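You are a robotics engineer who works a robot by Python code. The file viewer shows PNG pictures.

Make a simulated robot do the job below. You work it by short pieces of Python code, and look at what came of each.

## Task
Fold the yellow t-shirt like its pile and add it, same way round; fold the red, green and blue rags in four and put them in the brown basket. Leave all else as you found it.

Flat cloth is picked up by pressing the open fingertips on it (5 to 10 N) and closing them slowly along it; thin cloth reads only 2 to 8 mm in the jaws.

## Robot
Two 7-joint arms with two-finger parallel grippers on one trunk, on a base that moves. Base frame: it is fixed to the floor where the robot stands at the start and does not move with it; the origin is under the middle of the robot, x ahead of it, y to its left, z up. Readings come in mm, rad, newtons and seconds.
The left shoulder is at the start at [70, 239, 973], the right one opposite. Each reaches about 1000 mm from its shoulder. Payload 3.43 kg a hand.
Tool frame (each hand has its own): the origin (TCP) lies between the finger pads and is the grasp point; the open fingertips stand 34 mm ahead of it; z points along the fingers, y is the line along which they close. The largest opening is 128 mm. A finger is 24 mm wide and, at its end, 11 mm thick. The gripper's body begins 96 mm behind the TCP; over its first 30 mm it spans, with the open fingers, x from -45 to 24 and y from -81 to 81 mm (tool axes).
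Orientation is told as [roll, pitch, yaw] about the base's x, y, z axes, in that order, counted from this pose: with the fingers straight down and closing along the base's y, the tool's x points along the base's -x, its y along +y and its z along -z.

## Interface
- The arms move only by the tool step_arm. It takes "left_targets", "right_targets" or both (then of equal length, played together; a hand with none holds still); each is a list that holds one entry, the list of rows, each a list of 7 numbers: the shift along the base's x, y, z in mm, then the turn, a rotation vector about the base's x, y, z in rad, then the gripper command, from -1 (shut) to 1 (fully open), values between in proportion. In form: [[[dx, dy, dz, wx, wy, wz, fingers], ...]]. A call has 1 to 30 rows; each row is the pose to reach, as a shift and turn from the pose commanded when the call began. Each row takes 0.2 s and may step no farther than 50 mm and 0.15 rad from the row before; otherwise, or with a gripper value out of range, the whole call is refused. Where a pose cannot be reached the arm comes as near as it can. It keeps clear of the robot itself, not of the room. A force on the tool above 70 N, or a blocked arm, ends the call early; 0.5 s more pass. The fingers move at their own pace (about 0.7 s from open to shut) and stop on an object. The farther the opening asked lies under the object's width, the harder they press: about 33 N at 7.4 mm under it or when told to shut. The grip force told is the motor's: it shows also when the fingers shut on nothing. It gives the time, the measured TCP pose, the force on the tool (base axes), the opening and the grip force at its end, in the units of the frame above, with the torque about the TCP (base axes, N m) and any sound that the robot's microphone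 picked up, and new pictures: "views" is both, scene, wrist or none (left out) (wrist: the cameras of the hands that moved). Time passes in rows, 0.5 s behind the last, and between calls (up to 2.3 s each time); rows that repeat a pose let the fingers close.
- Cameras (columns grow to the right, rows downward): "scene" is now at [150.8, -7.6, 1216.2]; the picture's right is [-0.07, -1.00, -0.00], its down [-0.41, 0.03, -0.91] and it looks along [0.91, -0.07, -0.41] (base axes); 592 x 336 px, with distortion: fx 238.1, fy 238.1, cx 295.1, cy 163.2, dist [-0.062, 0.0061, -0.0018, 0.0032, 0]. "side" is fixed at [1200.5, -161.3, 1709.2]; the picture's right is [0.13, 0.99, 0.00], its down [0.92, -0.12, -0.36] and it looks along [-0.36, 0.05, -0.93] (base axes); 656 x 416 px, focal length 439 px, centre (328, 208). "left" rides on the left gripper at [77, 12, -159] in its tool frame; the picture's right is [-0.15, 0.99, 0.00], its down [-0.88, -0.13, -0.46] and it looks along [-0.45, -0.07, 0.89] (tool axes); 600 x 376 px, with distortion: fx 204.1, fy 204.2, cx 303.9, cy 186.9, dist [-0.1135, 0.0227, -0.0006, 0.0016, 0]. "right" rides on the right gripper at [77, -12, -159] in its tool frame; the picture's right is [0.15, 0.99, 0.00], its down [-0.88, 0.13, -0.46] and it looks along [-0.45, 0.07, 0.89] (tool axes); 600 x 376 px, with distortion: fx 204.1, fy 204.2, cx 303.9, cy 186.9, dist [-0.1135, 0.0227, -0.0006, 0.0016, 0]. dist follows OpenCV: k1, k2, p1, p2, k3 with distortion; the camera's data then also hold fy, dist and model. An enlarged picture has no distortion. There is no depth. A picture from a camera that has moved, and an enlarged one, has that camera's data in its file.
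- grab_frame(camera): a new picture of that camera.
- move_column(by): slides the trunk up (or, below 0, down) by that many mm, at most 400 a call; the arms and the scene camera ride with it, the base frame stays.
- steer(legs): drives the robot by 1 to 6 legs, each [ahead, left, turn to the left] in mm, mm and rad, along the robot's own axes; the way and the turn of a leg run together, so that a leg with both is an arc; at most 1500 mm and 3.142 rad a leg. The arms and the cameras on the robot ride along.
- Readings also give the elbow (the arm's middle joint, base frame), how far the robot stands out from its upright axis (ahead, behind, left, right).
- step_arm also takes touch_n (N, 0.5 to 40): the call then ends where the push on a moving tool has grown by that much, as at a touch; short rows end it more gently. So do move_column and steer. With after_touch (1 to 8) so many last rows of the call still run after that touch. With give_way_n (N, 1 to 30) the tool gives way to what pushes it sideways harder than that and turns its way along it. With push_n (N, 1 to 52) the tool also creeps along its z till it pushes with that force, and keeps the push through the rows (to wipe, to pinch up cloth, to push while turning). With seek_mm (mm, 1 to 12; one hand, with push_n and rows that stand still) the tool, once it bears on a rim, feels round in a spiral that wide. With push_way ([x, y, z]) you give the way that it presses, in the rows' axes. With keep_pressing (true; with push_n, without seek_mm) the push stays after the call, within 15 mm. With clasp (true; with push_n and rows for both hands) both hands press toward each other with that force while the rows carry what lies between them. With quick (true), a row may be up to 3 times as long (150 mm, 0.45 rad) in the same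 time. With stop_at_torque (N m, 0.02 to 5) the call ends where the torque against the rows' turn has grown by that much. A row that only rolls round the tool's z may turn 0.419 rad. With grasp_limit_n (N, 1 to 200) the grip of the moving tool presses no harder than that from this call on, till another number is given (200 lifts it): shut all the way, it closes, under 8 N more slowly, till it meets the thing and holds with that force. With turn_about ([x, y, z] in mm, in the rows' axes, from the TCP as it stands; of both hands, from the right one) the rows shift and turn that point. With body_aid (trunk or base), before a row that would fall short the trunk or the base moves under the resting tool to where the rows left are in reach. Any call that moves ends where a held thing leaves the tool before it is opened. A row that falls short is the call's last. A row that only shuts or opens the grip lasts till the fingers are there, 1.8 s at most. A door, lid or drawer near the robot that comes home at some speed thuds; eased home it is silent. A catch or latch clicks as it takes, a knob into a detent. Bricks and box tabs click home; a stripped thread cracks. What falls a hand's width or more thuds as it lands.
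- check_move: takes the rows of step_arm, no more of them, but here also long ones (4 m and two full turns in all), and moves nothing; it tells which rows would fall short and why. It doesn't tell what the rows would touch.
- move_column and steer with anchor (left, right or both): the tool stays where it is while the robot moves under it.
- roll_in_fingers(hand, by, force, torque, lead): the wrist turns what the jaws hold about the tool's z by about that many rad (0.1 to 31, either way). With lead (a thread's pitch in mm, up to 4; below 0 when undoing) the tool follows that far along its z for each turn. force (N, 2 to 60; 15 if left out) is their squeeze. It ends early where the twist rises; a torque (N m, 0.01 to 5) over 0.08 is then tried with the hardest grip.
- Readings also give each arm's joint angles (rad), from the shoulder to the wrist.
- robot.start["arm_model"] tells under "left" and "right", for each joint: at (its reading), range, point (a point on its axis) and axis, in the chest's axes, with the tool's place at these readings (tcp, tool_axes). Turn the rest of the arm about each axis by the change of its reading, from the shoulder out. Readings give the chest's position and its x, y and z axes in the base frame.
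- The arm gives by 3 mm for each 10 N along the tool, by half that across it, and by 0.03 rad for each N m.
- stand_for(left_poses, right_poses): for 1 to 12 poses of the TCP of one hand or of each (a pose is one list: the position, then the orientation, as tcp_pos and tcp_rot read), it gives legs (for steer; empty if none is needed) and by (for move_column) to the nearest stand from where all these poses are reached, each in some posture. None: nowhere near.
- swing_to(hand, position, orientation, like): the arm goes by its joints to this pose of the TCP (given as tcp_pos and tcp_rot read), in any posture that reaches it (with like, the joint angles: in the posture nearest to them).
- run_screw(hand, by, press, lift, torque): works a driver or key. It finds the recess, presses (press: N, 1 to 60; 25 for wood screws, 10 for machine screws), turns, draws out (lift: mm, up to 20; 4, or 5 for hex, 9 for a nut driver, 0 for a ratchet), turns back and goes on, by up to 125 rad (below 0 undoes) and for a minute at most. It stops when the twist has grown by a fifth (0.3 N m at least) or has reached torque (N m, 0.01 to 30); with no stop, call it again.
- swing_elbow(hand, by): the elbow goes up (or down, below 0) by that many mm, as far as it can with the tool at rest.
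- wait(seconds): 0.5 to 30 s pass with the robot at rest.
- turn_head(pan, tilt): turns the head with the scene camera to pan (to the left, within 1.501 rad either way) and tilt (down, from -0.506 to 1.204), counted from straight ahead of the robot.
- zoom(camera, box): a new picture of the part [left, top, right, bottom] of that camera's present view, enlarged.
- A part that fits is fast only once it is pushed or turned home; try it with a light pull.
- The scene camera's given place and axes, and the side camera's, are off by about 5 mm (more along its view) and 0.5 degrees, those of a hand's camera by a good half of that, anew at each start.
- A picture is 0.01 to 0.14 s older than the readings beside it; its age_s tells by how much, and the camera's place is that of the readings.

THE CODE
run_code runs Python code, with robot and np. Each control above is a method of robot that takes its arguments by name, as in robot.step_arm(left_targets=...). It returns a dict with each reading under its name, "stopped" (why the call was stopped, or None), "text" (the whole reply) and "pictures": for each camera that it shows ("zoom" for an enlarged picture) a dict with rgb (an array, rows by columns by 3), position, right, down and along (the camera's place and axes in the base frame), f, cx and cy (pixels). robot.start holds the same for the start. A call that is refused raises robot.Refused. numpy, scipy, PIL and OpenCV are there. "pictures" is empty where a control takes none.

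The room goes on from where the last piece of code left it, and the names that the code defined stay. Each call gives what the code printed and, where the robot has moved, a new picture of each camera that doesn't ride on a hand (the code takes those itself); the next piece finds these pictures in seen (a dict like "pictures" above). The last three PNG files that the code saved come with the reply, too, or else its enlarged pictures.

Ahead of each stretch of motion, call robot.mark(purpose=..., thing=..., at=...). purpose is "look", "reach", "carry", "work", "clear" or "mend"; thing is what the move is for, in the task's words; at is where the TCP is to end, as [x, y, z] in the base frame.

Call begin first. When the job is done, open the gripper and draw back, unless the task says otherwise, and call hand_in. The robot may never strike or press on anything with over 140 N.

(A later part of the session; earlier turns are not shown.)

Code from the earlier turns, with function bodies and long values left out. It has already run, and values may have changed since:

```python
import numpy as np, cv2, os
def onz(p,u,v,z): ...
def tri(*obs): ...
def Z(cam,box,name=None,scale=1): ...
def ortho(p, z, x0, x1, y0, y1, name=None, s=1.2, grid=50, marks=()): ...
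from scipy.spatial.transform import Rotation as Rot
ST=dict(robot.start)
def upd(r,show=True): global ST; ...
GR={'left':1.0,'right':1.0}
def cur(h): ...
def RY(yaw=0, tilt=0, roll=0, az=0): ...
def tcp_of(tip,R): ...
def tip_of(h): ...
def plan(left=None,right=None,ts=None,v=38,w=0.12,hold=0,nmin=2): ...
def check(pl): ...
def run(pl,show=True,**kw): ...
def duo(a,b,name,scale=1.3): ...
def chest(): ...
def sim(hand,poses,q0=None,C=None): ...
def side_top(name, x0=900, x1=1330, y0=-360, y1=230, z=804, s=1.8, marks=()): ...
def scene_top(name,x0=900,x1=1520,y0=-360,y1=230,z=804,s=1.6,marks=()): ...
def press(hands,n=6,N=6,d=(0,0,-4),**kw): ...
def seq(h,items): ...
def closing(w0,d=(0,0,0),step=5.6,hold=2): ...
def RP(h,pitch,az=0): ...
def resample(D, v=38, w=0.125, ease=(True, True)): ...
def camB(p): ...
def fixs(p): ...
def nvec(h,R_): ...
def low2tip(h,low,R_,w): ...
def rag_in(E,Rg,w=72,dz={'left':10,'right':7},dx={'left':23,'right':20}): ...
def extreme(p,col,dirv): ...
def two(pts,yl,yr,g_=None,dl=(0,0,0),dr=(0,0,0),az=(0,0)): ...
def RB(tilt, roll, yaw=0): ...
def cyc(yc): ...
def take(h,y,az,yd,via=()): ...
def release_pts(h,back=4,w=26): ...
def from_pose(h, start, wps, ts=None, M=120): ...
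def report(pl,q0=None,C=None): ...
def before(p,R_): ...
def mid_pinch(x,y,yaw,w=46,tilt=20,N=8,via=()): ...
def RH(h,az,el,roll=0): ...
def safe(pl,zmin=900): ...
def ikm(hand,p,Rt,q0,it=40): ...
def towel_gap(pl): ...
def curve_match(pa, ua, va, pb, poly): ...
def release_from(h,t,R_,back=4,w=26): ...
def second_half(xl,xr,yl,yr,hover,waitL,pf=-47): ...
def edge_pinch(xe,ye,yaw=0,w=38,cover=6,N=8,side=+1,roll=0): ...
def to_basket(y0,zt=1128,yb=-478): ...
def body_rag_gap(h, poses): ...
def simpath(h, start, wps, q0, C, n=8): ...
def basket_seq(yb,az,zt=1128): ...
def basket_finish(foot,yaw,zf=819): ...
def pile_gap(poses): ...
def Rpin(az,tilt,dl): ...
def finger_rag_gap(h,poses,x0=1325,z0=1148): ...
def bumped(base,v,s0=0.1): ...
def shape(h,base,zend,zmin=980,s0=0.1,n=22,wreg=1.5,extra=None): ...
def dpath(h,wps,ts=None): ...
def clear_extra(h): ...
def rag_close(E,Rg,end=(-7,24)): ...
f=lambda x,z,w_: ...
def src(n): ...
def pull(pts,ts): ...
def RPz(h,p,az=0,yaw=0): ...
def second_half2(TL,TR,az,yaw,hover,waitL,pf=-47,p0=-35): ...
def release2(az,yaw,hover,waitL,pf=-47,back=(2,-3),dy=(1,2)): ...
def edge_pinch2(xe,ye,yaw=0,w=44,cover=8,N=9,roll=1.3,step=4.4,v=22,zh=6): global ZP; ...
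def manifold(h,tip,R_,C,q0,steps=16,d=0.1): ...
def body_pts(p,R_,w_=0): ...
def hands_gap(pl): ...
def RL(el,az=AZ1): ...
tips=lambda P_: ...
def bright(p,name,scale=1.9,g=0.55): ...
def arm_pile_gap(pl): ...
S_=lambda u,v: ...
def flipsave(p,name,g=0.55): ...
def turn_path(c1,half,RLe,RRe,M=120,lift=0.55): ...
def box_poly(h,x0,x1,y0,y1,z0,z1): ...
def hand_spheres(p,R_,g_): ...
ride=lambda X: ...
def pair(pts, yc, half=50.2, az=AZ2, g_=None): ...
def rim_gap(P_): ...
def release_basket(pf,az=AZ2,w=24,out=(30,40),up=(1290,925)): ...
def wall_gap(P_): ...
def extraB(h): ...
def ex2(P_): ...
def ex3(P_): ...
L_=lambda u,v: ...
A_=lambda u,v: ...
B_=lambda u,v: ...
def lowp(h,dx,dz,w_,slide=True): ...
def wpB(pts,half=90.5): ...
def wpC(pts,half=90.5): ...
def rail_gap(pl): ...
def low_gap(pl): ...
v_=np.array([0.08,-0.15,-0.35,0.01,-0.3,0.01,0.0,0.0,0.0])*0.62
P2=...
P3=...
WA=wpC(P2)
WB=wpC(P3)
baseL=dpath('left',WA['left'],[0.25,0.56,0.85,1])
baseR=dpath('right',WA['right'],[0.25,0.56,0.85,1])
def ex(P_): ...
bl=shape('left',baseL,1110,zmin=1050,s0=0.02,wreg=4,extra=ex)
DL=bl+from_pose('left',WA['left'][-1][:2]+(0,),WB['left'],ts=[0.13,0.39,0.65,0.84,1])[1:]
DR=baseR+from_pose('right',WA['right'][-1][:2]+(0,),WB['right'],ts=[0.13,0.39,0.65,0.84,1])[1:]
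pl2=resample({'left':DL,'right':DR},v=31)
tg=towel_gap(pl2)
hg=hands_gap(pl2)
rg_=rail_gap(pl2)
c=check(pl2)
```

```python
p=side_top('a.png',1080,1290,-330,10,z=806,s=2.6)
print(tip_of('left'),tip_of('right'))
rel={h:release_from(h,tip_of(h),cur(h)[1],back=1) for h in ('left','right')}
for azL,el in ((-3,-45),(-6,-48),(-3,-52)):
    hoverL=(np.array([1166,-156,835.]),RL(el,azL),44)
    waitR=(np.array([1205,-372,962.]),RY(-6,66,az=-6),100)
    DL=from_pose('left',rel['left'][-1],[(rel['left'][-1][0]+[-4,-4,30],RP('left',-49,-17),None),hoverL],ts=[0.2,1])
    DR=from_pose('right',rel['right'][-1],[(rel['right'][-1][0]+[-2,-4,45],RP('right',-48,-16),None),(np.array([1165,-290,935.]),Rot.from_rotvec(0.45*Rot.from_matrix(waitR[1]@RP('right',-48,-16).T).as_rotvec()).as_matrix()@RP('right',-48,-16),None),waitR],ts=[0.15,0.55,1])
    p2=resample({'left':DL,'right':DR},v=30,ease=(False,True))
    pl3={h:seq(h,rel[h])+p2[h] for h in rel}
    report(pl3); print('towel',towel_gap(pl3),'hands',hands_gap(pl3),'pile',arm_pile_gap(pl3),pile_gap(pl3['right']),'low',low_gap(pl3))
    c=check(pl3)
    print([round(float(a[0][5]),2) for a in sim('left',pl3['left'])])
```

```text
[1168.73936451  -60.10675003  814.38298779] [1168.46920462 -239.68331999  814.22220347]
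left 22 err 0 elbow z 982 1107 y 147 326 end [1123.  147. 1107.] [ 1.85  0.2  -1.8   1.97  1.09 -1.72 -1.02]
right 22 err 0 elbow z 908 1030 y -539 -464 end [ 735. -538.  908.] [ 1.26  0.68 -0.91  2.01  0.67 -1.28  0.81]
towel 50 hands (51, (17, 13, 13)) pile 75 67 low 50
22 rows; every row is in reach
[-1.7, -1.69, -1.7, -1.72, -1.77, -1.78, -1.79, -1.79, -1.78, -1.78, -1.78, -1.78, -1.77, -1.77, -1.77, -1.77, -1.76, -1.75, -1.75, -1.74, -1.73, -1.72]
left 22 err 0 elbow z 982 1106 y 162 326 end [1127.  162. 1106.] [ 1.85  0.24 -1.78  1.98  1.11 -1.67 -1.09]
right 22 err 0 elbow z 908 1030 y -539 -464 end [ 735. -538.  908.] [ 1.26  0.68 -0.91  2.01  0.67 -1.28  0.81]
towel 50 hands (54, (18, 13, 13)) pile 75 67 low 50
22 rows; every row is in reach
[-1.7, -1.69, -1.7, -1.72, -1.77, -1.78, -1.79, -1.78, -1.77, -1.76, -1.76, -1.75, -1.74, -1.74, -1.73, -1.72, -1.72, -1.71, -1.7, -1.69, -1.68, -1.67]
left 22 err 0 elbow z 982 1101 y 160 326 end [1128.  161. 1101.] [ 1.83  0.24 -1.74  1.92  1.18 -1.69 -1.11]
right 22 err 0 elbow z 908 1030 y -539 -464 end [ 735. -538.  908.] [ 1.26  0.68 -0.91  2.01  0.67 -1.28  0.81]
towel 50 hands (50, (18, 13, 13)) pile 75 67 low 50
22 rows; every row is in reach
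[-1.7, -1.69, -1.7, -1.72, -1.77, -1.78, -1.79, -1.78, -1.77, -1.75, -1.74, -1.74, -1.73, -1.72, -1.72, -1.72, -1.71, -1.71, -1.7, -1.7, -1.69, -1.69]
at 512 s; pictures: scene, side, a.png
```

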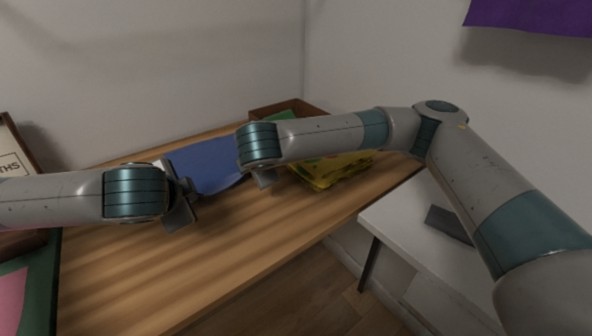

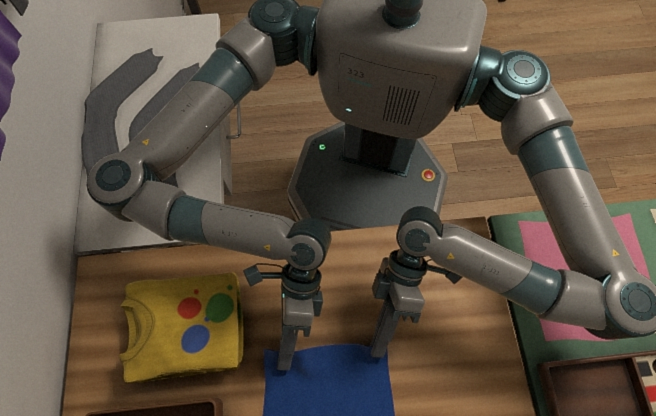

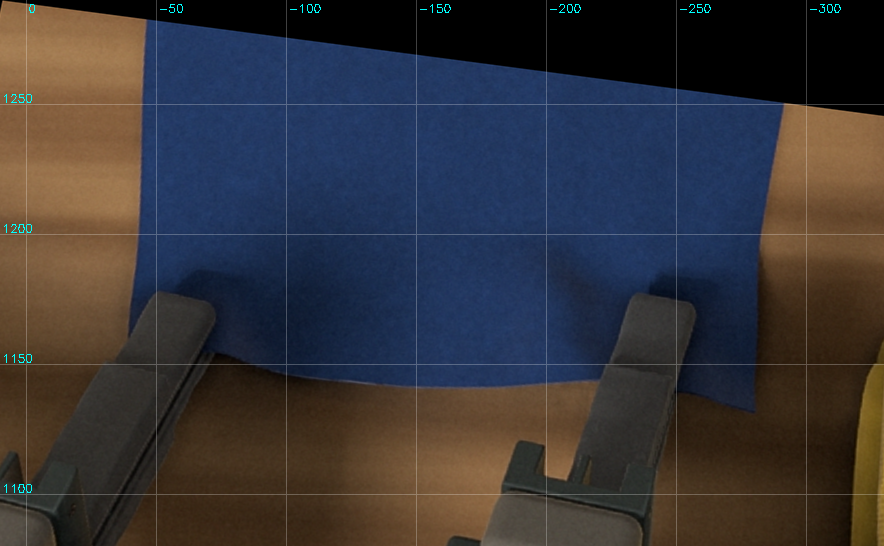

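```python
azL=-4.5
hoverL=(np.array([1163,-163,832.]),RL(-47,azL),44)
DL=from_pose('left',rel['left'][-1],[(rel['left'][-1][0]+[-4,-4,30],RP('left',-49,-17),None),hoverL],ts=[0.2,1])
Rr0=RP('right',-48,-16)
for waitR in ((np.array([1215,-372,965.]),RY(-10,60,az=-10),100),(np.array([1230,-380,975.]),RY(-16,52,az=-16),100)):
    base=from_pose('right',rel['right'][-1],[(rel['right'][-1][0]+[-2,-4,45],Rr0,None),(np.array([1165,-290,935.]),Rot.from_rotvec(0.45*Rot.from_matrix(waitR[1]@Rr0.T).as_rotvec()).as_matrix()@Rr0,None),waitR],ts=[0.15,0.55,1])
    def ex(P_): return np.array([max(0,45-pile_gap([Q]))/10 for Q in P_])
    br=shape('right',base,1030,zmin=990,s0=0.15,extra=ex)
    p2=resample({'left':DL,'right':br},v=30,ease=(False,True))
    pl3={h:seq(h,rel[h])+p2[h] for h in rel}
    report(pl3); print('towel',towel_gap(pl3),'hands',hands_gap(pl3),'pile',arm_pile_gap(pl3),pile_gap(pl3['right']),'low',low_gap(pl3))
    q_=sim('right',pl3['right'])[-1][0]
    o,q2=simpath('right',waitR[:2],[('mid',(1130,-250,905),RY(-10,70,az=-10)),('pre',(1100,-158,872),RY(-8,74,az=-8)),('grip',(1165,-166,868),RY(-8,74,az=-8))],q_,chest())
    for a in o: print(a)
```

```text
right cost 0.45 bump [ 0.22  0.25  0.3  -0.03 -0.22  0.35  0.04 -0.06  0.08]
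left 30 err 0 elbow z 982 1104 y 147 326 end [1124.  148. 1105.] [ 1.84  0.21 -1.79  1.96  1.1  -1.7  -1.06]
right 30 err 0 elbow z 996 1093 y -555 -464 end [ 735. -548. 1026.] [ 1.64  0.72 -1.37  1.93  0.82 -1.2   1.07]
towel 35 hands (71, (29, 13, 13)) pile 75 45 low 50
('mid', 0, 42, array([ 772., -525.,  965.]), array([ 1.47,  0.62, -1.46,  2.39,  0.34, -1.55,  1.46]))
('pre', 0, 72, array([ 839., -459.,  921.]), array([ 1.38,  0.39, -1.57,  2.48,  0.1 , -1.81,  1.54]))
('grip', 0, 129, array([ 839., -461.,  927.]), array([ 1.4 ,  0.4 , -1.56,  2.29,  0.12, -1.62,  1.52]))
right cost 0.26 bump [ 0.19  0.21  0.22 -0.01 -0.16  0.23 -0.02 -0.06  0.06]
left 27 err 0 elbow z 982 1104 y 147 326 end [1124.  148. 1105.] [ 1.84  0.21 -1.79  1.96  1.1  -1.7  -1.06]
right 27 err 0 elbow z 996 1073 y -544 -464 end [ 778. -521. 1027.] [ 1.62  0.6  -1.25  1.77  0.92 -1.41  0.99]
towel 45 hands (72, (5, 16, 16)) pile 75 60 low 50
('mid', 0, 58, array([ 772., -521.,  942.]), array([ 1.4 ,  0.61, -1.37,  2.39,  0.33, -1.58,  1.39]))
('pre', 0, 75, array([ 835., -456.,  897.]), array([ 1.32,  0.39, -1.5 ,  2.48,  0.08, -1.82,  1.47]))
('grip', 0, 131, array([ 835., -458.,  903.]), array([ 1.33,  0.4 , -1.49,  2.29,  0.1 , -1.62,  1.45]))
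at 512 s; pictures: none, as the robot has not moved
```

```python
waitR=(np.array([1225,-375,972.]),RY(-14,52,az=-14),100)
base=from_pose('right',rel['right'][-1],[(rel['right'][-1][0]+[-2,-4,45],Rr0,None),(np.array([1165,-290,935.]),Rot.from_rotvec(0.45*Rot.from_matrix(waitR[1]@Rr0.T).as_rotvec()).as_matrix()@Rr0,None),waitR],ts=[0.15,0.55,1])
br=shape('right',base,1070,zmin=990,s0=0.15,extra=ex)
p2=resample({'left':DL,'right':br},v=30,ease=(False,True))
pl3={h:seq(h,rel[h])+p2[h] for h in rel}
report(pl3); tg=towel_gap(pl3); hg=hands_gap(pl3); print('towel',tg,'hands',hg,'pile',arm_pile_gap(pl3),pile_gap(pl3['right']),'low',low_gap(pl3))
c=check(pl3)
q_=sim('right',pl3['right'])[-1][0]
o,q2=simpath('right',waitR[:2],[('mid',(1140,-250,920),RY(-8,56,az=-8)),('pre',(1115,-160,900),RY(-5,58,az=-5)),('grip',(1180,-166,862),RY(-5,58,az=-5))],q_,chest())
for a in o: print(a)
q_=sim('left',pl3['left'])[-1][0]
o,q2=simpath('left',hoverL[:2],[('pinch',(1163,-163,808),RL(-47,azL)),('lift',(1200,-166,965),RL(-66,azL))],q_,chest())
for a in o: print(a)
print([(P_[0]+34*P_[1][:,2]).round().astype(int).tolist() for P_ in pl3['right']])
```

```text
right cost 0.51 bump [ 0.26  0.24  0.34 -0.03 -0.23  0.36  0.04 -0.06  0.09]
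left 31 err 0 elbow z 982 1104 y 147 326 end [1124.  148. 1105.] [ 1.84  0.21 -1.79  1.96  1.1  -1.7  -1.06]
right 31 err 0 elbow z 996 1112 y -555 -464 end [ 759. -528. 1066.] [ 1.75  0.64 -1.44  1.8   1.   -1.28  1.05]
towel 34 hands (72, (5, 16, 16)) pile 75 44 low 50
31 rows; every row is in reach
('mid', 0, 53, array([ 773., -523., 1041.]), array([ 1.68,  0.61, -1.47,  2.24,  0.79, -1.44,  1.39]))
('pre', 0, 72, array([ 832., -474., 1033.]), array([ 1.65,  0.43, -1.5 ,  2.36,  0.68, -1.6 ,  1.57]))
('grip', 0, 109, array([ 842., -466., 1003.]), array([ 1.58,  0.41, -1.56,  2.17,  0.58, -1.45,  1.49]))
('pinch', 0, 678, array([1126.,  144., 1090.]), array([ 1.81,  0.2 , -1.82,  1.96,  1.07, -1.69, -1.03]))
('lift', 0, 685, array([1111.,  176., 1162.]), array([ 1.97,  0.26, -1.57,  1.54,  1.54, -1.7 , -1.55]))
[[1170, -240, 815], [1174, -240, 819], [1173, -240, 821], [1162, -240, 821], [1146, -240, 823], [1145, -241, 852], [1145, -245, 873], [1146, -249, 882], [1148, -253, 892], [1151, -259, 903], [1155, -266, 914], [1159, -275, 926], [1163, -282, 934], [1166, -288, 941], [1169, -294, 946], [1172, -298, 950], [1174, -302, 953], [1176, -306, 956], [1178, -310, 959], [1180, -314, 961], [1183, -318, 964], [1186, -322, 966], [1189, -327, 968], [1193, -332, 970], [1197, -339, 972], [1202, -346, 973], [1208, -353, 974], [1214, -361, 974], [1219, -368, 973], [1223, -373, 972], [1225, -375, 972]]
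at 512 s; pictures: scene, side
```

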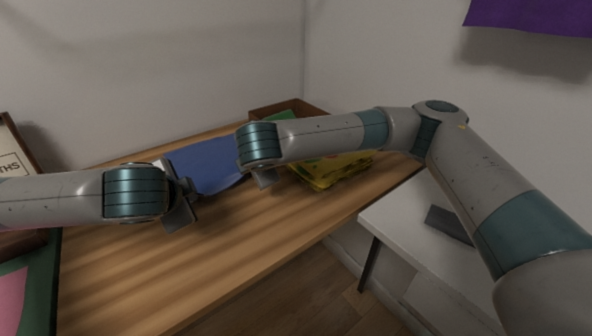

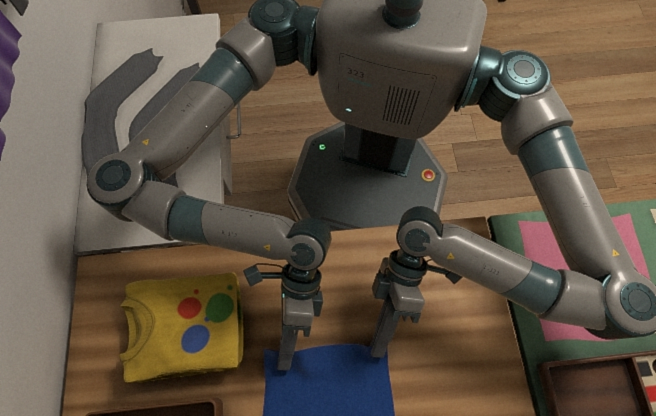

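```python
rel={h:release_from(h,tip_of(h),cur(h)[1],back=1) for h in ('left','right')}
a_=rel['right'][-1]; rel['right'][-2]=(rel['right'][-2][0]+[-4,0,0],)+rel['right'][-2][1:]; rel['right'][-1]=(a_[0]+[-11,0,0],a_[1],a_[2])
base=from_pose('right',rel['right'][-1],[(rel['right'][-1][0]+[-3,-4,45],Rr0,None),(np.array([1160,-290,935.]),Rot.from_rotvec(0.45*Rot.from_matrix(waitR[1]@Rr0.T).as_rotvec()).as_matrix()@Rr0,None),waitR],ts=[0.15,0.55,1])
br=shape('right',base,1030,zmin=990,s0=0.15,extra=ex)
DL=from_pose('left',rel['left'][-1],[(rel['left'][-1][0]+[-4,-4,28],RP('left',-49,-17),None),hoverL],ts=[0.2,1])
p2=resample({'left':DL,'right':br},v=30,w=0.14,ease=(False,True))
pl3={h:seq(h,rel[h])+p2[h] for h in rel}
report(pl3); tg=towel_gap(pl3); hg=hands_gap(pl3); pg=pile_gap(pl3['right']); print('towel',tg,'hands',hg,'pile',arm_pile_gap(pl3),pg,'low',low_gap(pl3))
c=check(pl3)
lowL=min(a[2]-r_ for Q in pl3['left'][6:] for a,r_ in hand_spheres(*Q)[:10]); print(lowL)
if 'every row' in c['text'] and safe(pl3,950) and tg>12 and hg[0]>25 and pg>30 and lowL>808:
    robot.mark(purpose='reach',thing='blue rag',at=[float(v) for v in pl3['left'][-1][0].round()])
    r=run(pl3)
    pr=robot.grab_frame(camera='right')['pictures']['right']; plf=robot.grab_frame(camera='left')['pictures']['left']
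    duo(plf,pr,'a.png',1.3)
    ortho(plf,803,1080,1480,-340,20,'b.png',s=2)
    p=side_top('c.png',1080,1290,-330,10,z=803,s=2.6)
```

```text
right cost 0.27 bump [ 0.19  0.19  0.24 -0.02 -0.19  0.22 -0.02 -0.07  0.06]
left 25 err 0 elbow z 982 1104 y 147 326 end [1124.  148. 1105.] [ 1.84  0.21 -1.79  1.96  1.11 -1.69 -1.06]
right 25 err 0 elbow z 996 1073 y -552 -464 end [ 771. -525. 1027.] [ 1.62  0.62 -1.26  1.8   0.94 -1.38  0.97]
towel 38 hands (72, (5, 16, 16)) pile 75 54 low 50
25 rows; every row is in reach
825.8508296129534
t 518.5 stopped: None
  left [1139.9, -160.8, 856.7] [-0.011, 0.756, 3.054] F [-2.0, 0.0, -2.0] w 44.2 g 0.0 elb [1118.0, 146.0, 1121.0] q [1.885, 0.197, -1.829, 1.974, 1.127, -1.669, -1.03]
  right [1199.0, -369.2, 992.3] [0.003, -0.908, -0.248] F [-1.1, 0.1, 1.2] w 100.0 g 0.1 elb [771.0, -526.0, 1026.0] q [1.62, 0.618, -1.243, 1.813, 0.934, -1.396, 0.979]
   left joints allow a turn about the tool's z of: [2.094, -4.189] | right joints allow a turn about the tool's z of: [3.316, -4.538] | robot x, y, heading: [564.9, 74.0, -0.42] | stands out: [810.0, 300.0, 360.0, 540.0] | chest position: [566.2, 71.8, 997.5]
at 519 s; pictures: scene, side, a.png, b.png, c.png
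```

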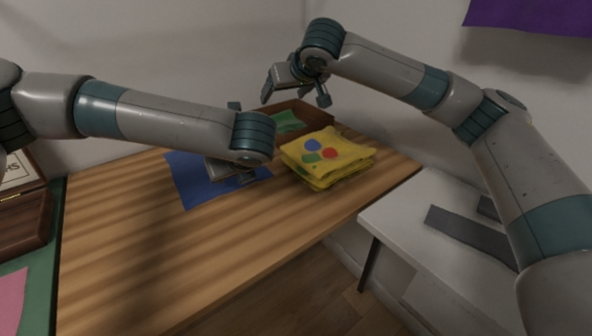

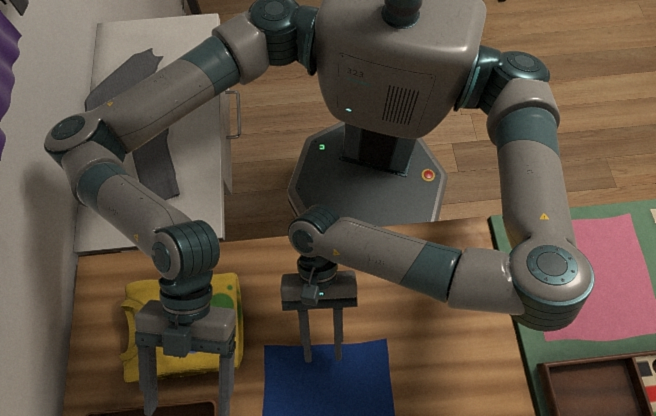

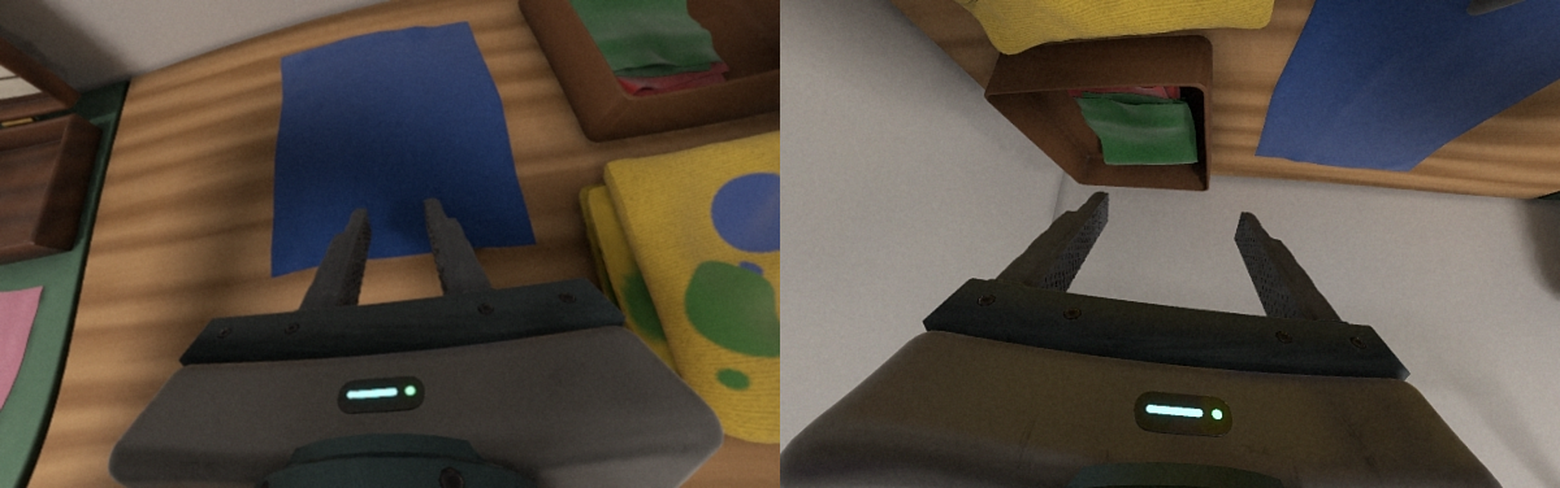

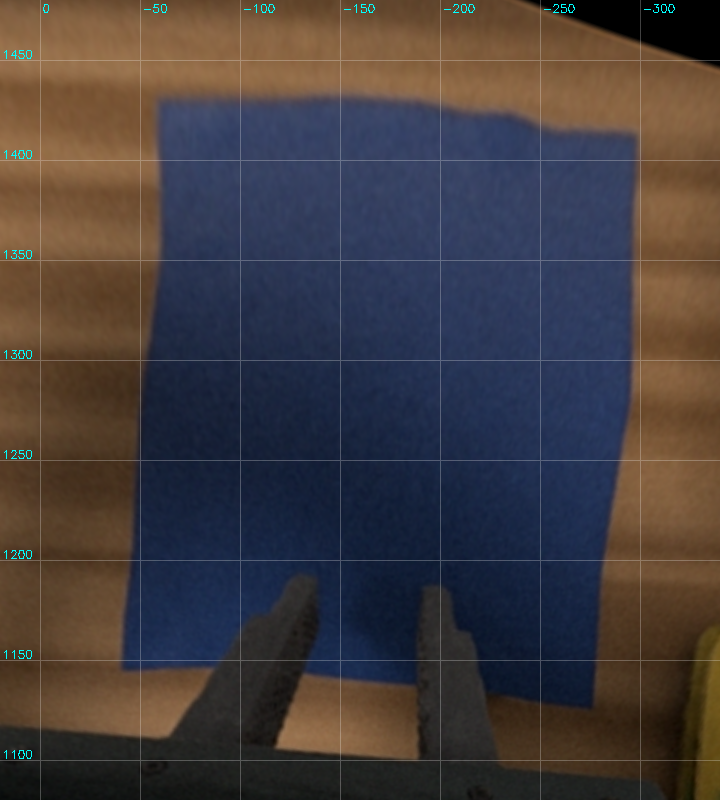

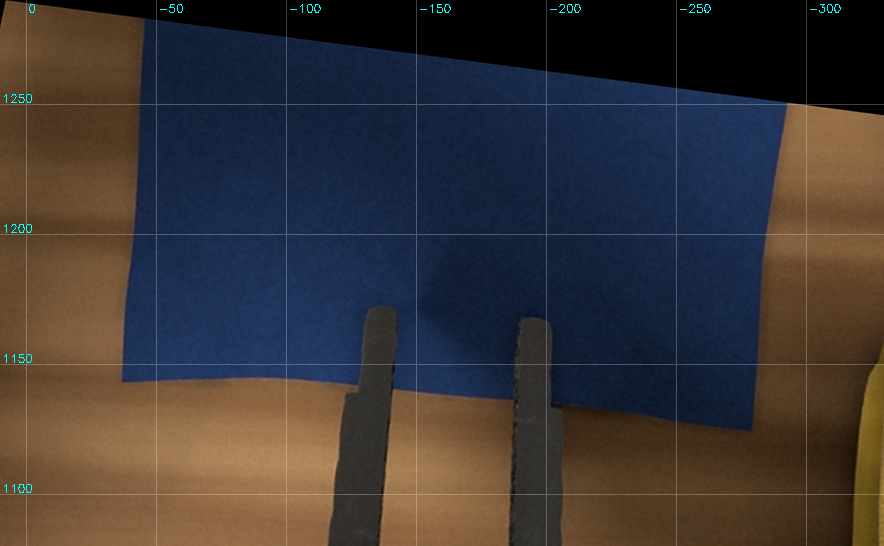

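```python
pl=plan(left=[(np.array([1163,-160.3,814.]),RL(-47,azL),44)],v=16)
robot.mark(purpose='reach',thing='blue rag',at=[float(v) for v in (pl['left'][-1][0]+[0,0,-5]).round()])
run(pl,show=False); print(ST['left_contact_force'],ST['left_ft_torque'],ST['left_tcp_rot'],tip_of('left'))
F0=np.array(ST['left_contact_force']); T0=np.array(ST['left_ft_torque'])
r=press(['left'],n=5,N=9)
print('dF',np.array(ST['left_contact_force'])-F0,'dT',np.array(ST['left_ft_torque'])-T0,tip_of('left'))
a=Z('left',[230,110,390,220]); bright(a,'a.png',1.6,0.6)
```

```text
[-1.5, -0.1, -1.8] [-0.05, -0.45, -0.01] [-0.003, 0.751, 3.061] [1163.03338599 -160.66609597  814.24587845]
t 521.0 stopped: None
  left [1139.4, -159.0, 834.2] [0.007, 0.759, 3.068] F [-2.0, 0.1, 11.3] w 44.2 g 0.1 elb [1123.0, 144.0, 1105.0] q [1.847, 0.199, -1.854, 1.988, 1.077, -1.66, -0.993]
  right [1199.0, -369.1, 992.0] [0.004, -0.908, -0.248] F [-1.2, 0.5, 0.7] w 100.0 g 0.1 elb [771.0, -526.0, 1026.0] q [1.618, 0.618, -1.244, 1.81, 0.932, -1.395, 0.977]
   left joints allow a turn about the tool's z of: [2.269, -4.189] | robot x, y, heading: [564.9, 74.0, -0.42] | stands out: [810.0, 300.0, 370.0, 540.0] | chest position: [565.1, 72.2, 997.5]
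dF [-0.5  0.2 13.1] dT [ 0.17 -0.13  0.  ] [1162.71726859 -160.95772824  809.53276899]
at 521 s; pictures: scene, side, a.png
```

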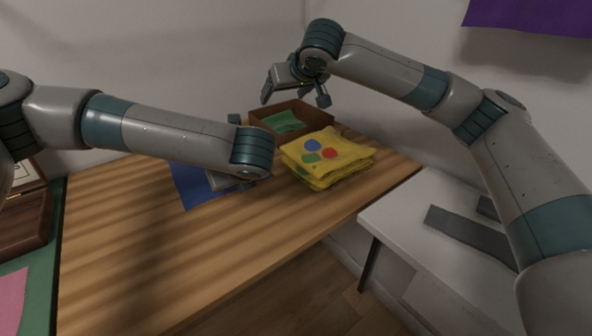

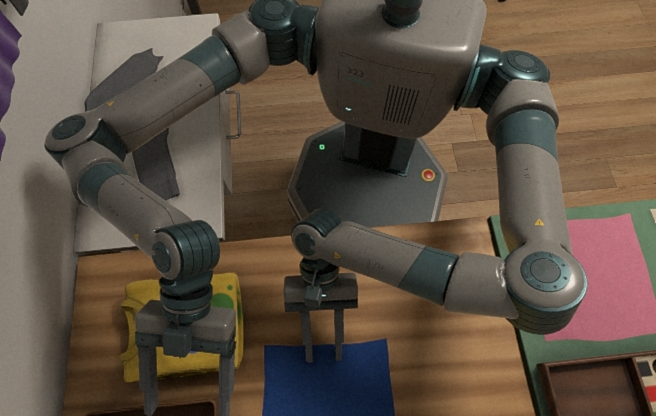

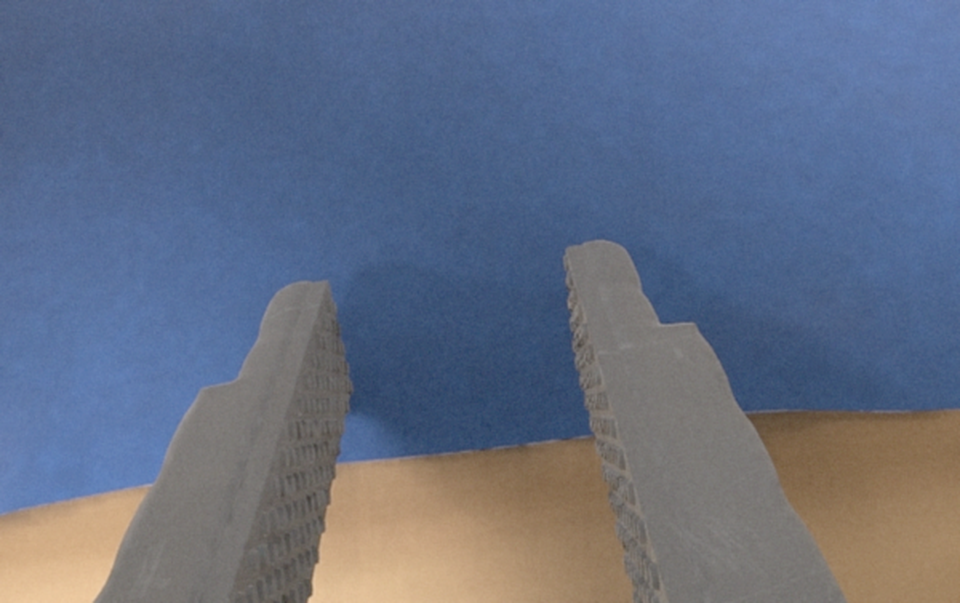

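```python
robot.mark(purpose='work',thing='blue rag',at=[float(v) for v in cur('left')[0].round()])
rows=closing(44,step=4.8,hold=3)
for r_ in rows: r_[3]=0.005
print([round((r_[6]+1)*64,1) for r_ in rows])
r=upd(robot.step_arm(left_targets=[rows],push_n=9,push_way=[0,0,-1])); GR['left']=-1.0
a=Z('left',[230,110,390,220]); bright(a,'a.png',1.6,0.6)
p=side_top('c.png',1080,1290,-330,10,z=803,s=2.6)
```

```text
[39.2, 34.4, 29.6, 24.8, 20.0, 15.2, 10.4, 0.0, 0.0, 0.0, 0.0]
t 524.8 stopped: None
  left [1139.6, -158.8, 834.2] [0.003, 0.759, 3.068] F [-1.0, 0.4, 9.6] w 9.2 g 33.4 elb [1123.0, 144.0, 1105.0] q [1.845, 0.199, -1.852, 1.986, 1.079, -1.663, -0.995]
  right [1198.9, -368.8, 992.6] [0.004, -0.908, -0.248] F [-1.2, 0.1, 0.3] w 100.0 g 0.1 elb [771.0, -526.0, 1026.0] q [1.62, 0.618, -1.244, 1.81, 0.932, -1.396, 0.979]
   left joints allow a turn about the tool's z of: [2.094, -4.189] | robot x, y, heading: [564.9, 74.0, -0.42] | stands out: [810.0, 300.0, 360.0, 540.0] | chest position: [565.4, 72.2, 997.5]
at 525 s; pictures: scene, side, a.png, c.png
```

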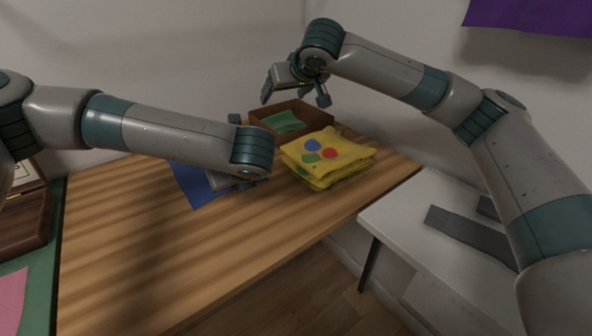

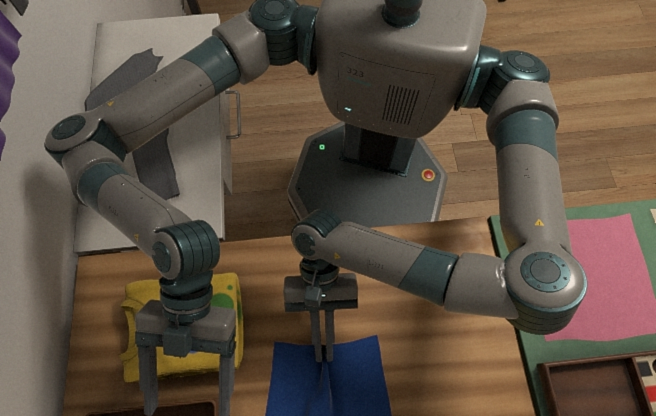

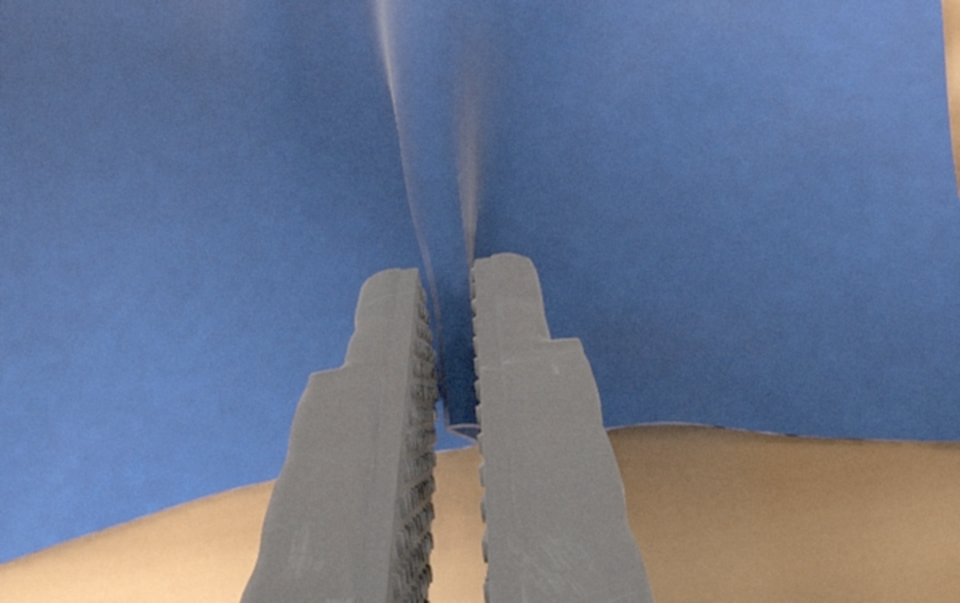

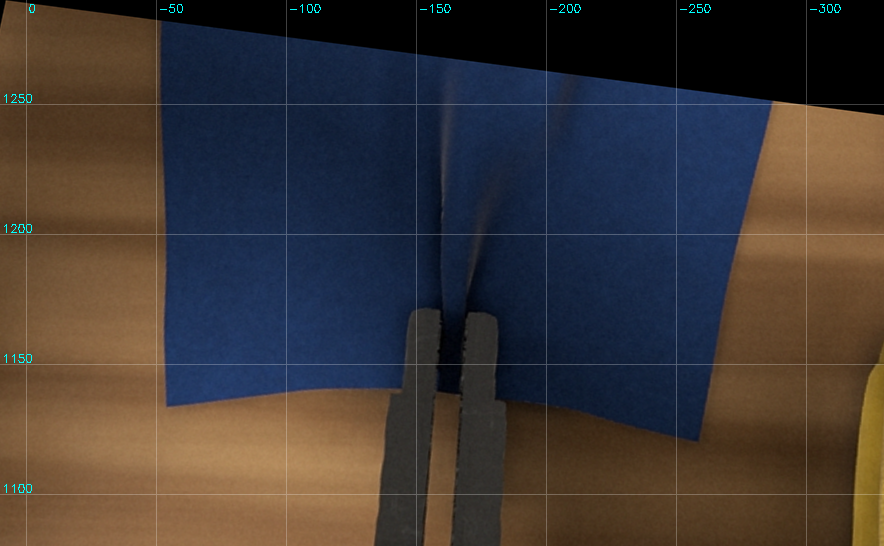

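```python
pl=plan(left=[(np.array([1166,-161,850.]),RL(-50,azL),None),(np.array([1192,-164,962.]),RL(-62,azL),None)],ts=[0.3,1],v=20)
report(pl); hg=hands_gap(pl); print(hg,rail_gap(pl)); c=check(pl)
if 'every row' in c['text'] and safe(pl,950) and hg[0]>25:
    robot.mark(purpose='work',thing='blue rag',at=[float(v) for v in pl['left'][-1][0].round()])
    r=run(pl)
    pr=robot.grab_frame(camera='right')['pictures']['right']; plf=robot.grab_frame(camera='left')['pictures']['left']
    duo(plf,pr,'a.png',1.3)
    a=Z('scene',[160,90,300,210]); bright(a,'b.png',1.5,0.6)
    b=Z('side',[240,300,420,416]); bright(b,'c.png',1.5,0.6)
```

```text
left 11 err 0 elbow z 1106 1174 y 145 180 end [1106.  181. 1175.] [ 2.01  0.26 -1.63  1.63  1.51 -1.66 -1.47]
(17, (8, 13, 13)) 182
11 rows; every row is in reach
at 525 s; pictures: scene, side
```

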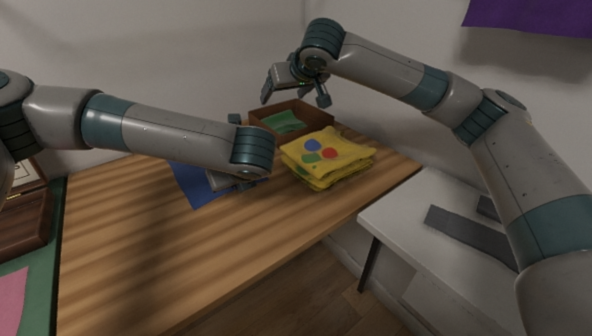

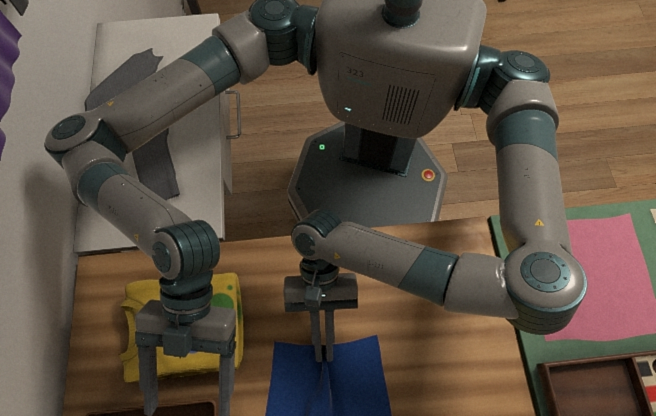

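```python
pl=plan(left=[(np.array([1166,-160,850.]),RL(-50,azL),None),(np.array([1192,-160,962.]),RL(-62,azL),None)],
        right=[(np.array([1195,-378,960.]),RY(-13,54,az=-13),None),(np.array([1120,-335,935.]),RY(-8,58,az=-8),None)],ts=[0.3,1],v=20)
report(pl); hg=hands_gap(pl); tg=towel_gap(pl); pg=pile_gap(pl['right']); print(hg,rail_gap(pl),tg,pg,arm_pile_gap(pl)); c=check(pl)
if 'every row' in c['text'] and safe(pl,950) and hg[0]>22 and tg>12 and pg>30:
    robot.mark(purpose='work',thing='blue rag',at=[float(v) for v in pl['left'][-1][0].round()])
    r=run(pl)
    pr=robot.grab_frame(camera='right')['pictures']['right']; plf=robot.grab_frame(camera='left')['pictures']['left']
    duo(plf,pr,'a.png',1.3)
    a=Z('scene',[160,90,300,210]); bright(a,'b.png',1.5,0.6)
    b=Z('side',[240,300,420,416]); bright(b,'c.png',1.5,0.6)
```

```text
left 11 err 0 elbow z 1106 1174 y 146 184 end [1107.  185. 1175.] [ 2.01  0.27 -1.63  1.64  1.51 -1.66 -1.47]
right 11 err 0 elbow z 988 1022 y -566 -528 end [ 700. -566.  989.] [ 1.51  0.81 -1.23  2.25  0.8  -1.39  1.14]
(25, (5, 13, 13)) 182 24 95 157
11 rows; every row is in reach
t 527.5 stopped: None
  left [1176.1, -158.6, 987.7] [-0.005, 0.482, 3.06] F [-1.3, -0.1, -2.1] w 9.2 g 33.3 elb [1108.0, 186.0, 1174.0] q [2.011, 0.278, -1.623, 1.651, 1.515, -1.67, -1.463]
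  right [1091.7, -331.6, 953.3] [-0.005, -1.011, -0.138] F [-1.4, -0.6, 0.3] w 100.0 g 0.1 elb [702.0, -566.0, 989.0] q [1.513, 0.805, -1.225, 2.265, 0.808, -1.407, 1.145]
   left joints allow a turn about the tool's z of: [1.396, -4.538] | right joints allow a turn about the tool's z of: [2.618, -5.061] | robot x, y, heading: [564.9, 74.0, -0.42] | stands out: [700.0, 300.0, 390.0, 610.0] | chest position: [565.8, 71.8, 996.2]
at 528 s; pictures: scene, side, a.png, b.png, c.png
```

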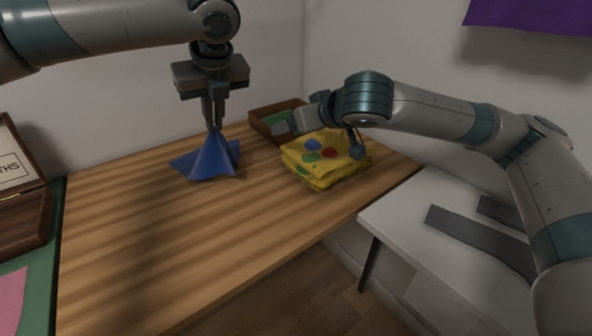

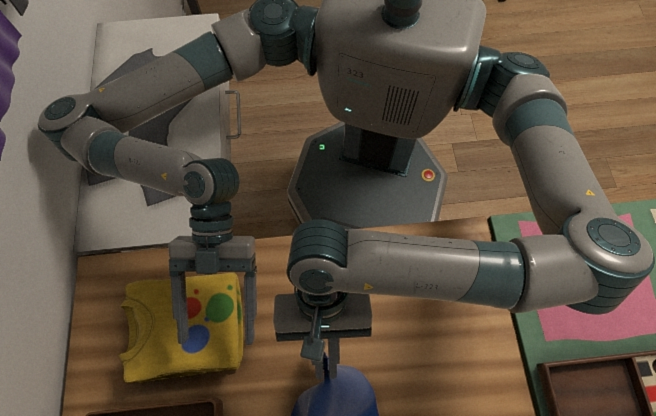

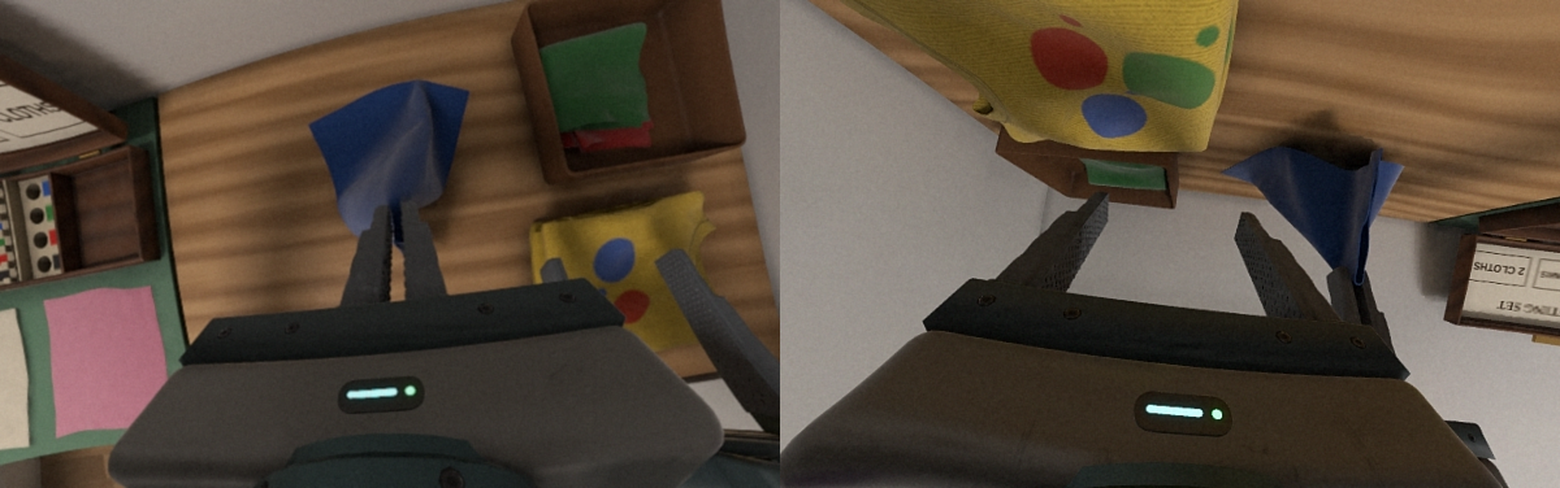

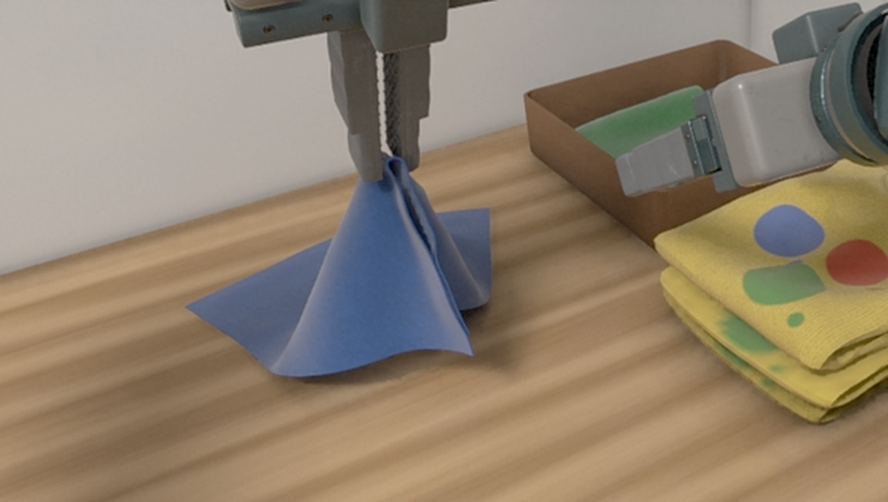

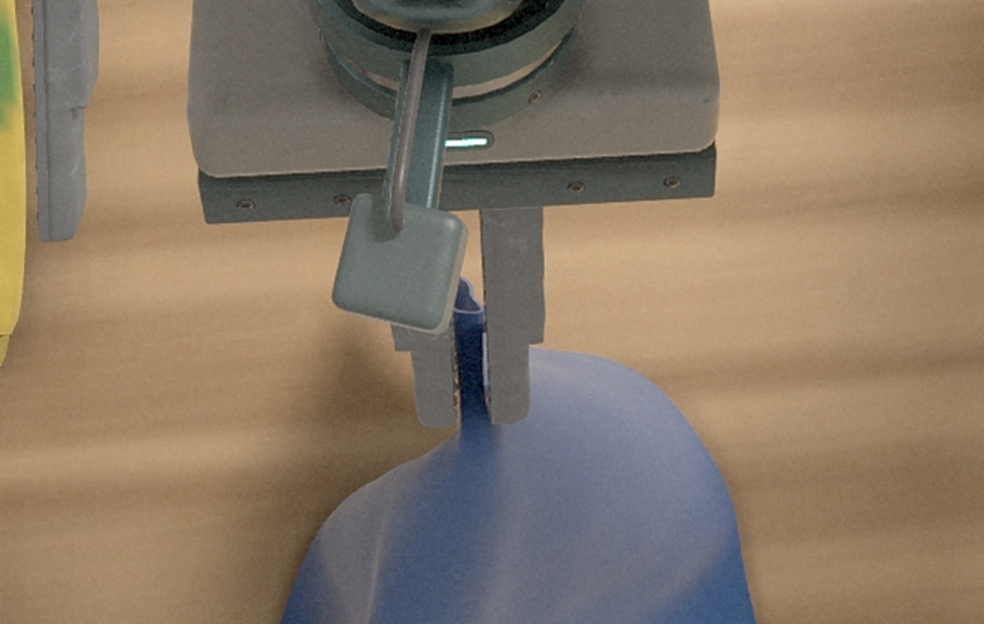

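```python
zs=fixs(Z('scene',[195,125,255,190])); bright(zs,'a.png',1.5,0.55)
zr=Z('right',[400,100,500,230]); bright(zr,'b.png',1.5,0.45)
print(zs['rgb'].shape,zr['rgb'].shape,tip_of('left'))
```

```text
(335, 592, 3) (377, 600, 3) [1191.82200165 -159.71508738  957.57401048]
at 528 s; pictures: a.png, b.png
```

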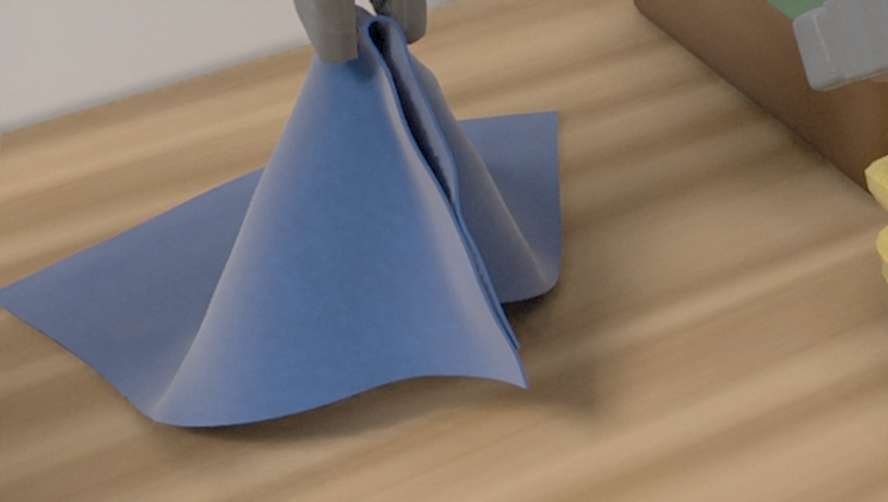

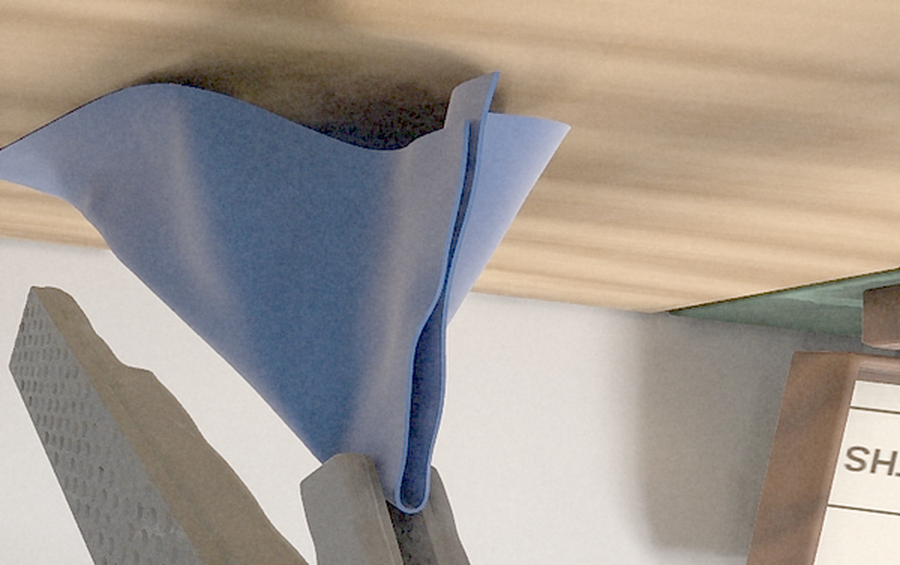

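```python
k=1/1.5
for nm,a_,b_ in (('cornerL',(528,387),(499,72)),('cornerR',(518,348),(470,123)),('apex',(378,17),(412,512)),('midR',(458,205),(436,305))):
    X,e=tri((zs,a_[0]*k,a_[1]*k),(zr,b_[0]*k,b_[1]*k)); print(nm,X.round(1),e)
print(onz(zs,0*k,293*k,803).round(),onz(zs,557*k,112*k,803).round())
```

```text
cornerL [1128.8 -168.4  850. ] [0.5, 0.5]
cornerR [1135.8 -170.1  861. ] [0.3, 0.3]
apex [1169.  -158.8  968.6] [1.4, 1.4]
midR [1152.5 -165.7  908.5] [0.8, 0.8]
[1364.  -53.  803.] [1356. -288.  803.]
at 528 s; pictures: none, as the robot has not moved
```

```python
RgR=RY(-4,63,az=-4); gripT=np.array([1162,-168.,869.]); dR=RgR[:,2]
preT=gripT-44*dR
base=dpath('right',[(np.array([1106,-245,912.]),RY(-5,60,az=-5),60),(preT+[-8,-12,3],RgR,36),(preT,RgR,32)],[0.45,0.85,1])
pl=resample({'right':base},v=26); report(pl); hg=hands_gap(pl); tg=towel_gap(pl); pg=pile_gap(pl['right']); print(hg,tg,pg,arm_pile_gap(pl),low_gap(pl))
print([round(float(a[0][3]),2) for a in sim('right',pl['right'])])
br=shape('right',base,1000,zmin=980,s0=0.02,wreg=2.5)
plb=resample({'right':br},v=26); report(plb); hg=hands_gap(plb); tg=towel_gap(plb); pg=pile_gap(plb['right']); print(hg,tg,pg,arm_pile_gap(plb),low_gap(plb))
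print([(P_[0]+34*P_[1][:,2]).round().astype(int).tolist() for P_ in plb['right']])
print([round(float(a[0][3]),2) for a in sim('right',plb['right'])])
```

```text
right 9 err 0 elbow z 947 986 y -564 -475 end [ 829. -476.  948.] [ 1.43  0.44 -1.37  2.38  0.48 -1.66  1.4 ]
(78, (8, 5, 0)) 26 66 96 80
[2.27, 2.3, 2.34, 2.37, 2.39, 2.41, 2.41, 2.39, 2.38]
right cost 0.52 bump [ 0.09  0.18 -0.16 -0.02  0.2   0.05  0.05  0.1   0.07]
right 12 err 0 elbow z 980 1036 y -563 -464 end [ 827. -481.  991.] [ 1.55  0.45 -1.5   2.38  0.51 -1.6   1.52]
(20, (4, 18, 13)) 27 86 103 73
[[1119, -329, 934], [1118, -315, 934], [1117, -295, 933], [1116, -271, 932], [1116, -247, 930], [1116, -225, 926], [1117, -210, 922], [1118, -195, 916], [1119, -180, 908], [1120, -167, 897], [1122, -165, 891], [1123, -165, 889]]
[2.25, 2.22, 2.15, 2.1, 2.11, 2.19, 2.26, 2.33, 2.38, 2.4, 2.39, 2.38]
at 528 s; pictures: none, as the robot has not moved
```

```python
pl=resample({'right':base},v=26); hg=hands_gap(pl); tg=towel_gap(pl); pg=pile_gap(pl['right']); c=check(pl)
if 'every row' in c['text'] and safe(pl,935) and hg[0]>25 and tg>12 and pg>30:
    robot.mark(purpose='reach',thing='blue rag',at=[float(v) for v in tcp_of(gripT,RgR).round()])
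    r=run(pl)
    zr=Z('right',[230,80,390,220]); flipsave(zr,'a.png',0.5)
    zs=fixs(Z('scene',[185,115,275,195])); bright(zs,'b.png',1.5,0.55)
    b=Z('side',[260,310,400,416]); bright(b,'c.png',1.5,0.6)
```

```text
9 rows; every row is in reach
t 531.3 stopped: None
  left [1176.4, -158.0, 987.4] [-0.005, 0.482, 3.06] F [-1.0, -0.4, -2.1] w 9.2 g 33.3 elb [1108.0, 186.0, 1174.0] q [2.009, 0.278, -1.625, 1.653, 1.513, -1.67, -1.461]
  right [1092.9, -162.7, 904.4] [-0.009, -1.103, -0.061] F [-1.6, -0.5, -0.5] w 30.9 g 0.0 elb [830.0, -474.0, 950.0] q [1.438, 0.435, -1.372, 2.389, 0.475, -1.674, 1.408]
   right joints allow a turn about the tool's z of: [2.793, -5.76] | robot x, y, heading: [564.9, 74.0, -0.42] | stands out: [680.0, 300.0, 390.0, 470.0] | chest position: [566.2, 72.4, 997.0]
at 531 s; pictures: scene, side, a.png, b.png, c.png
```

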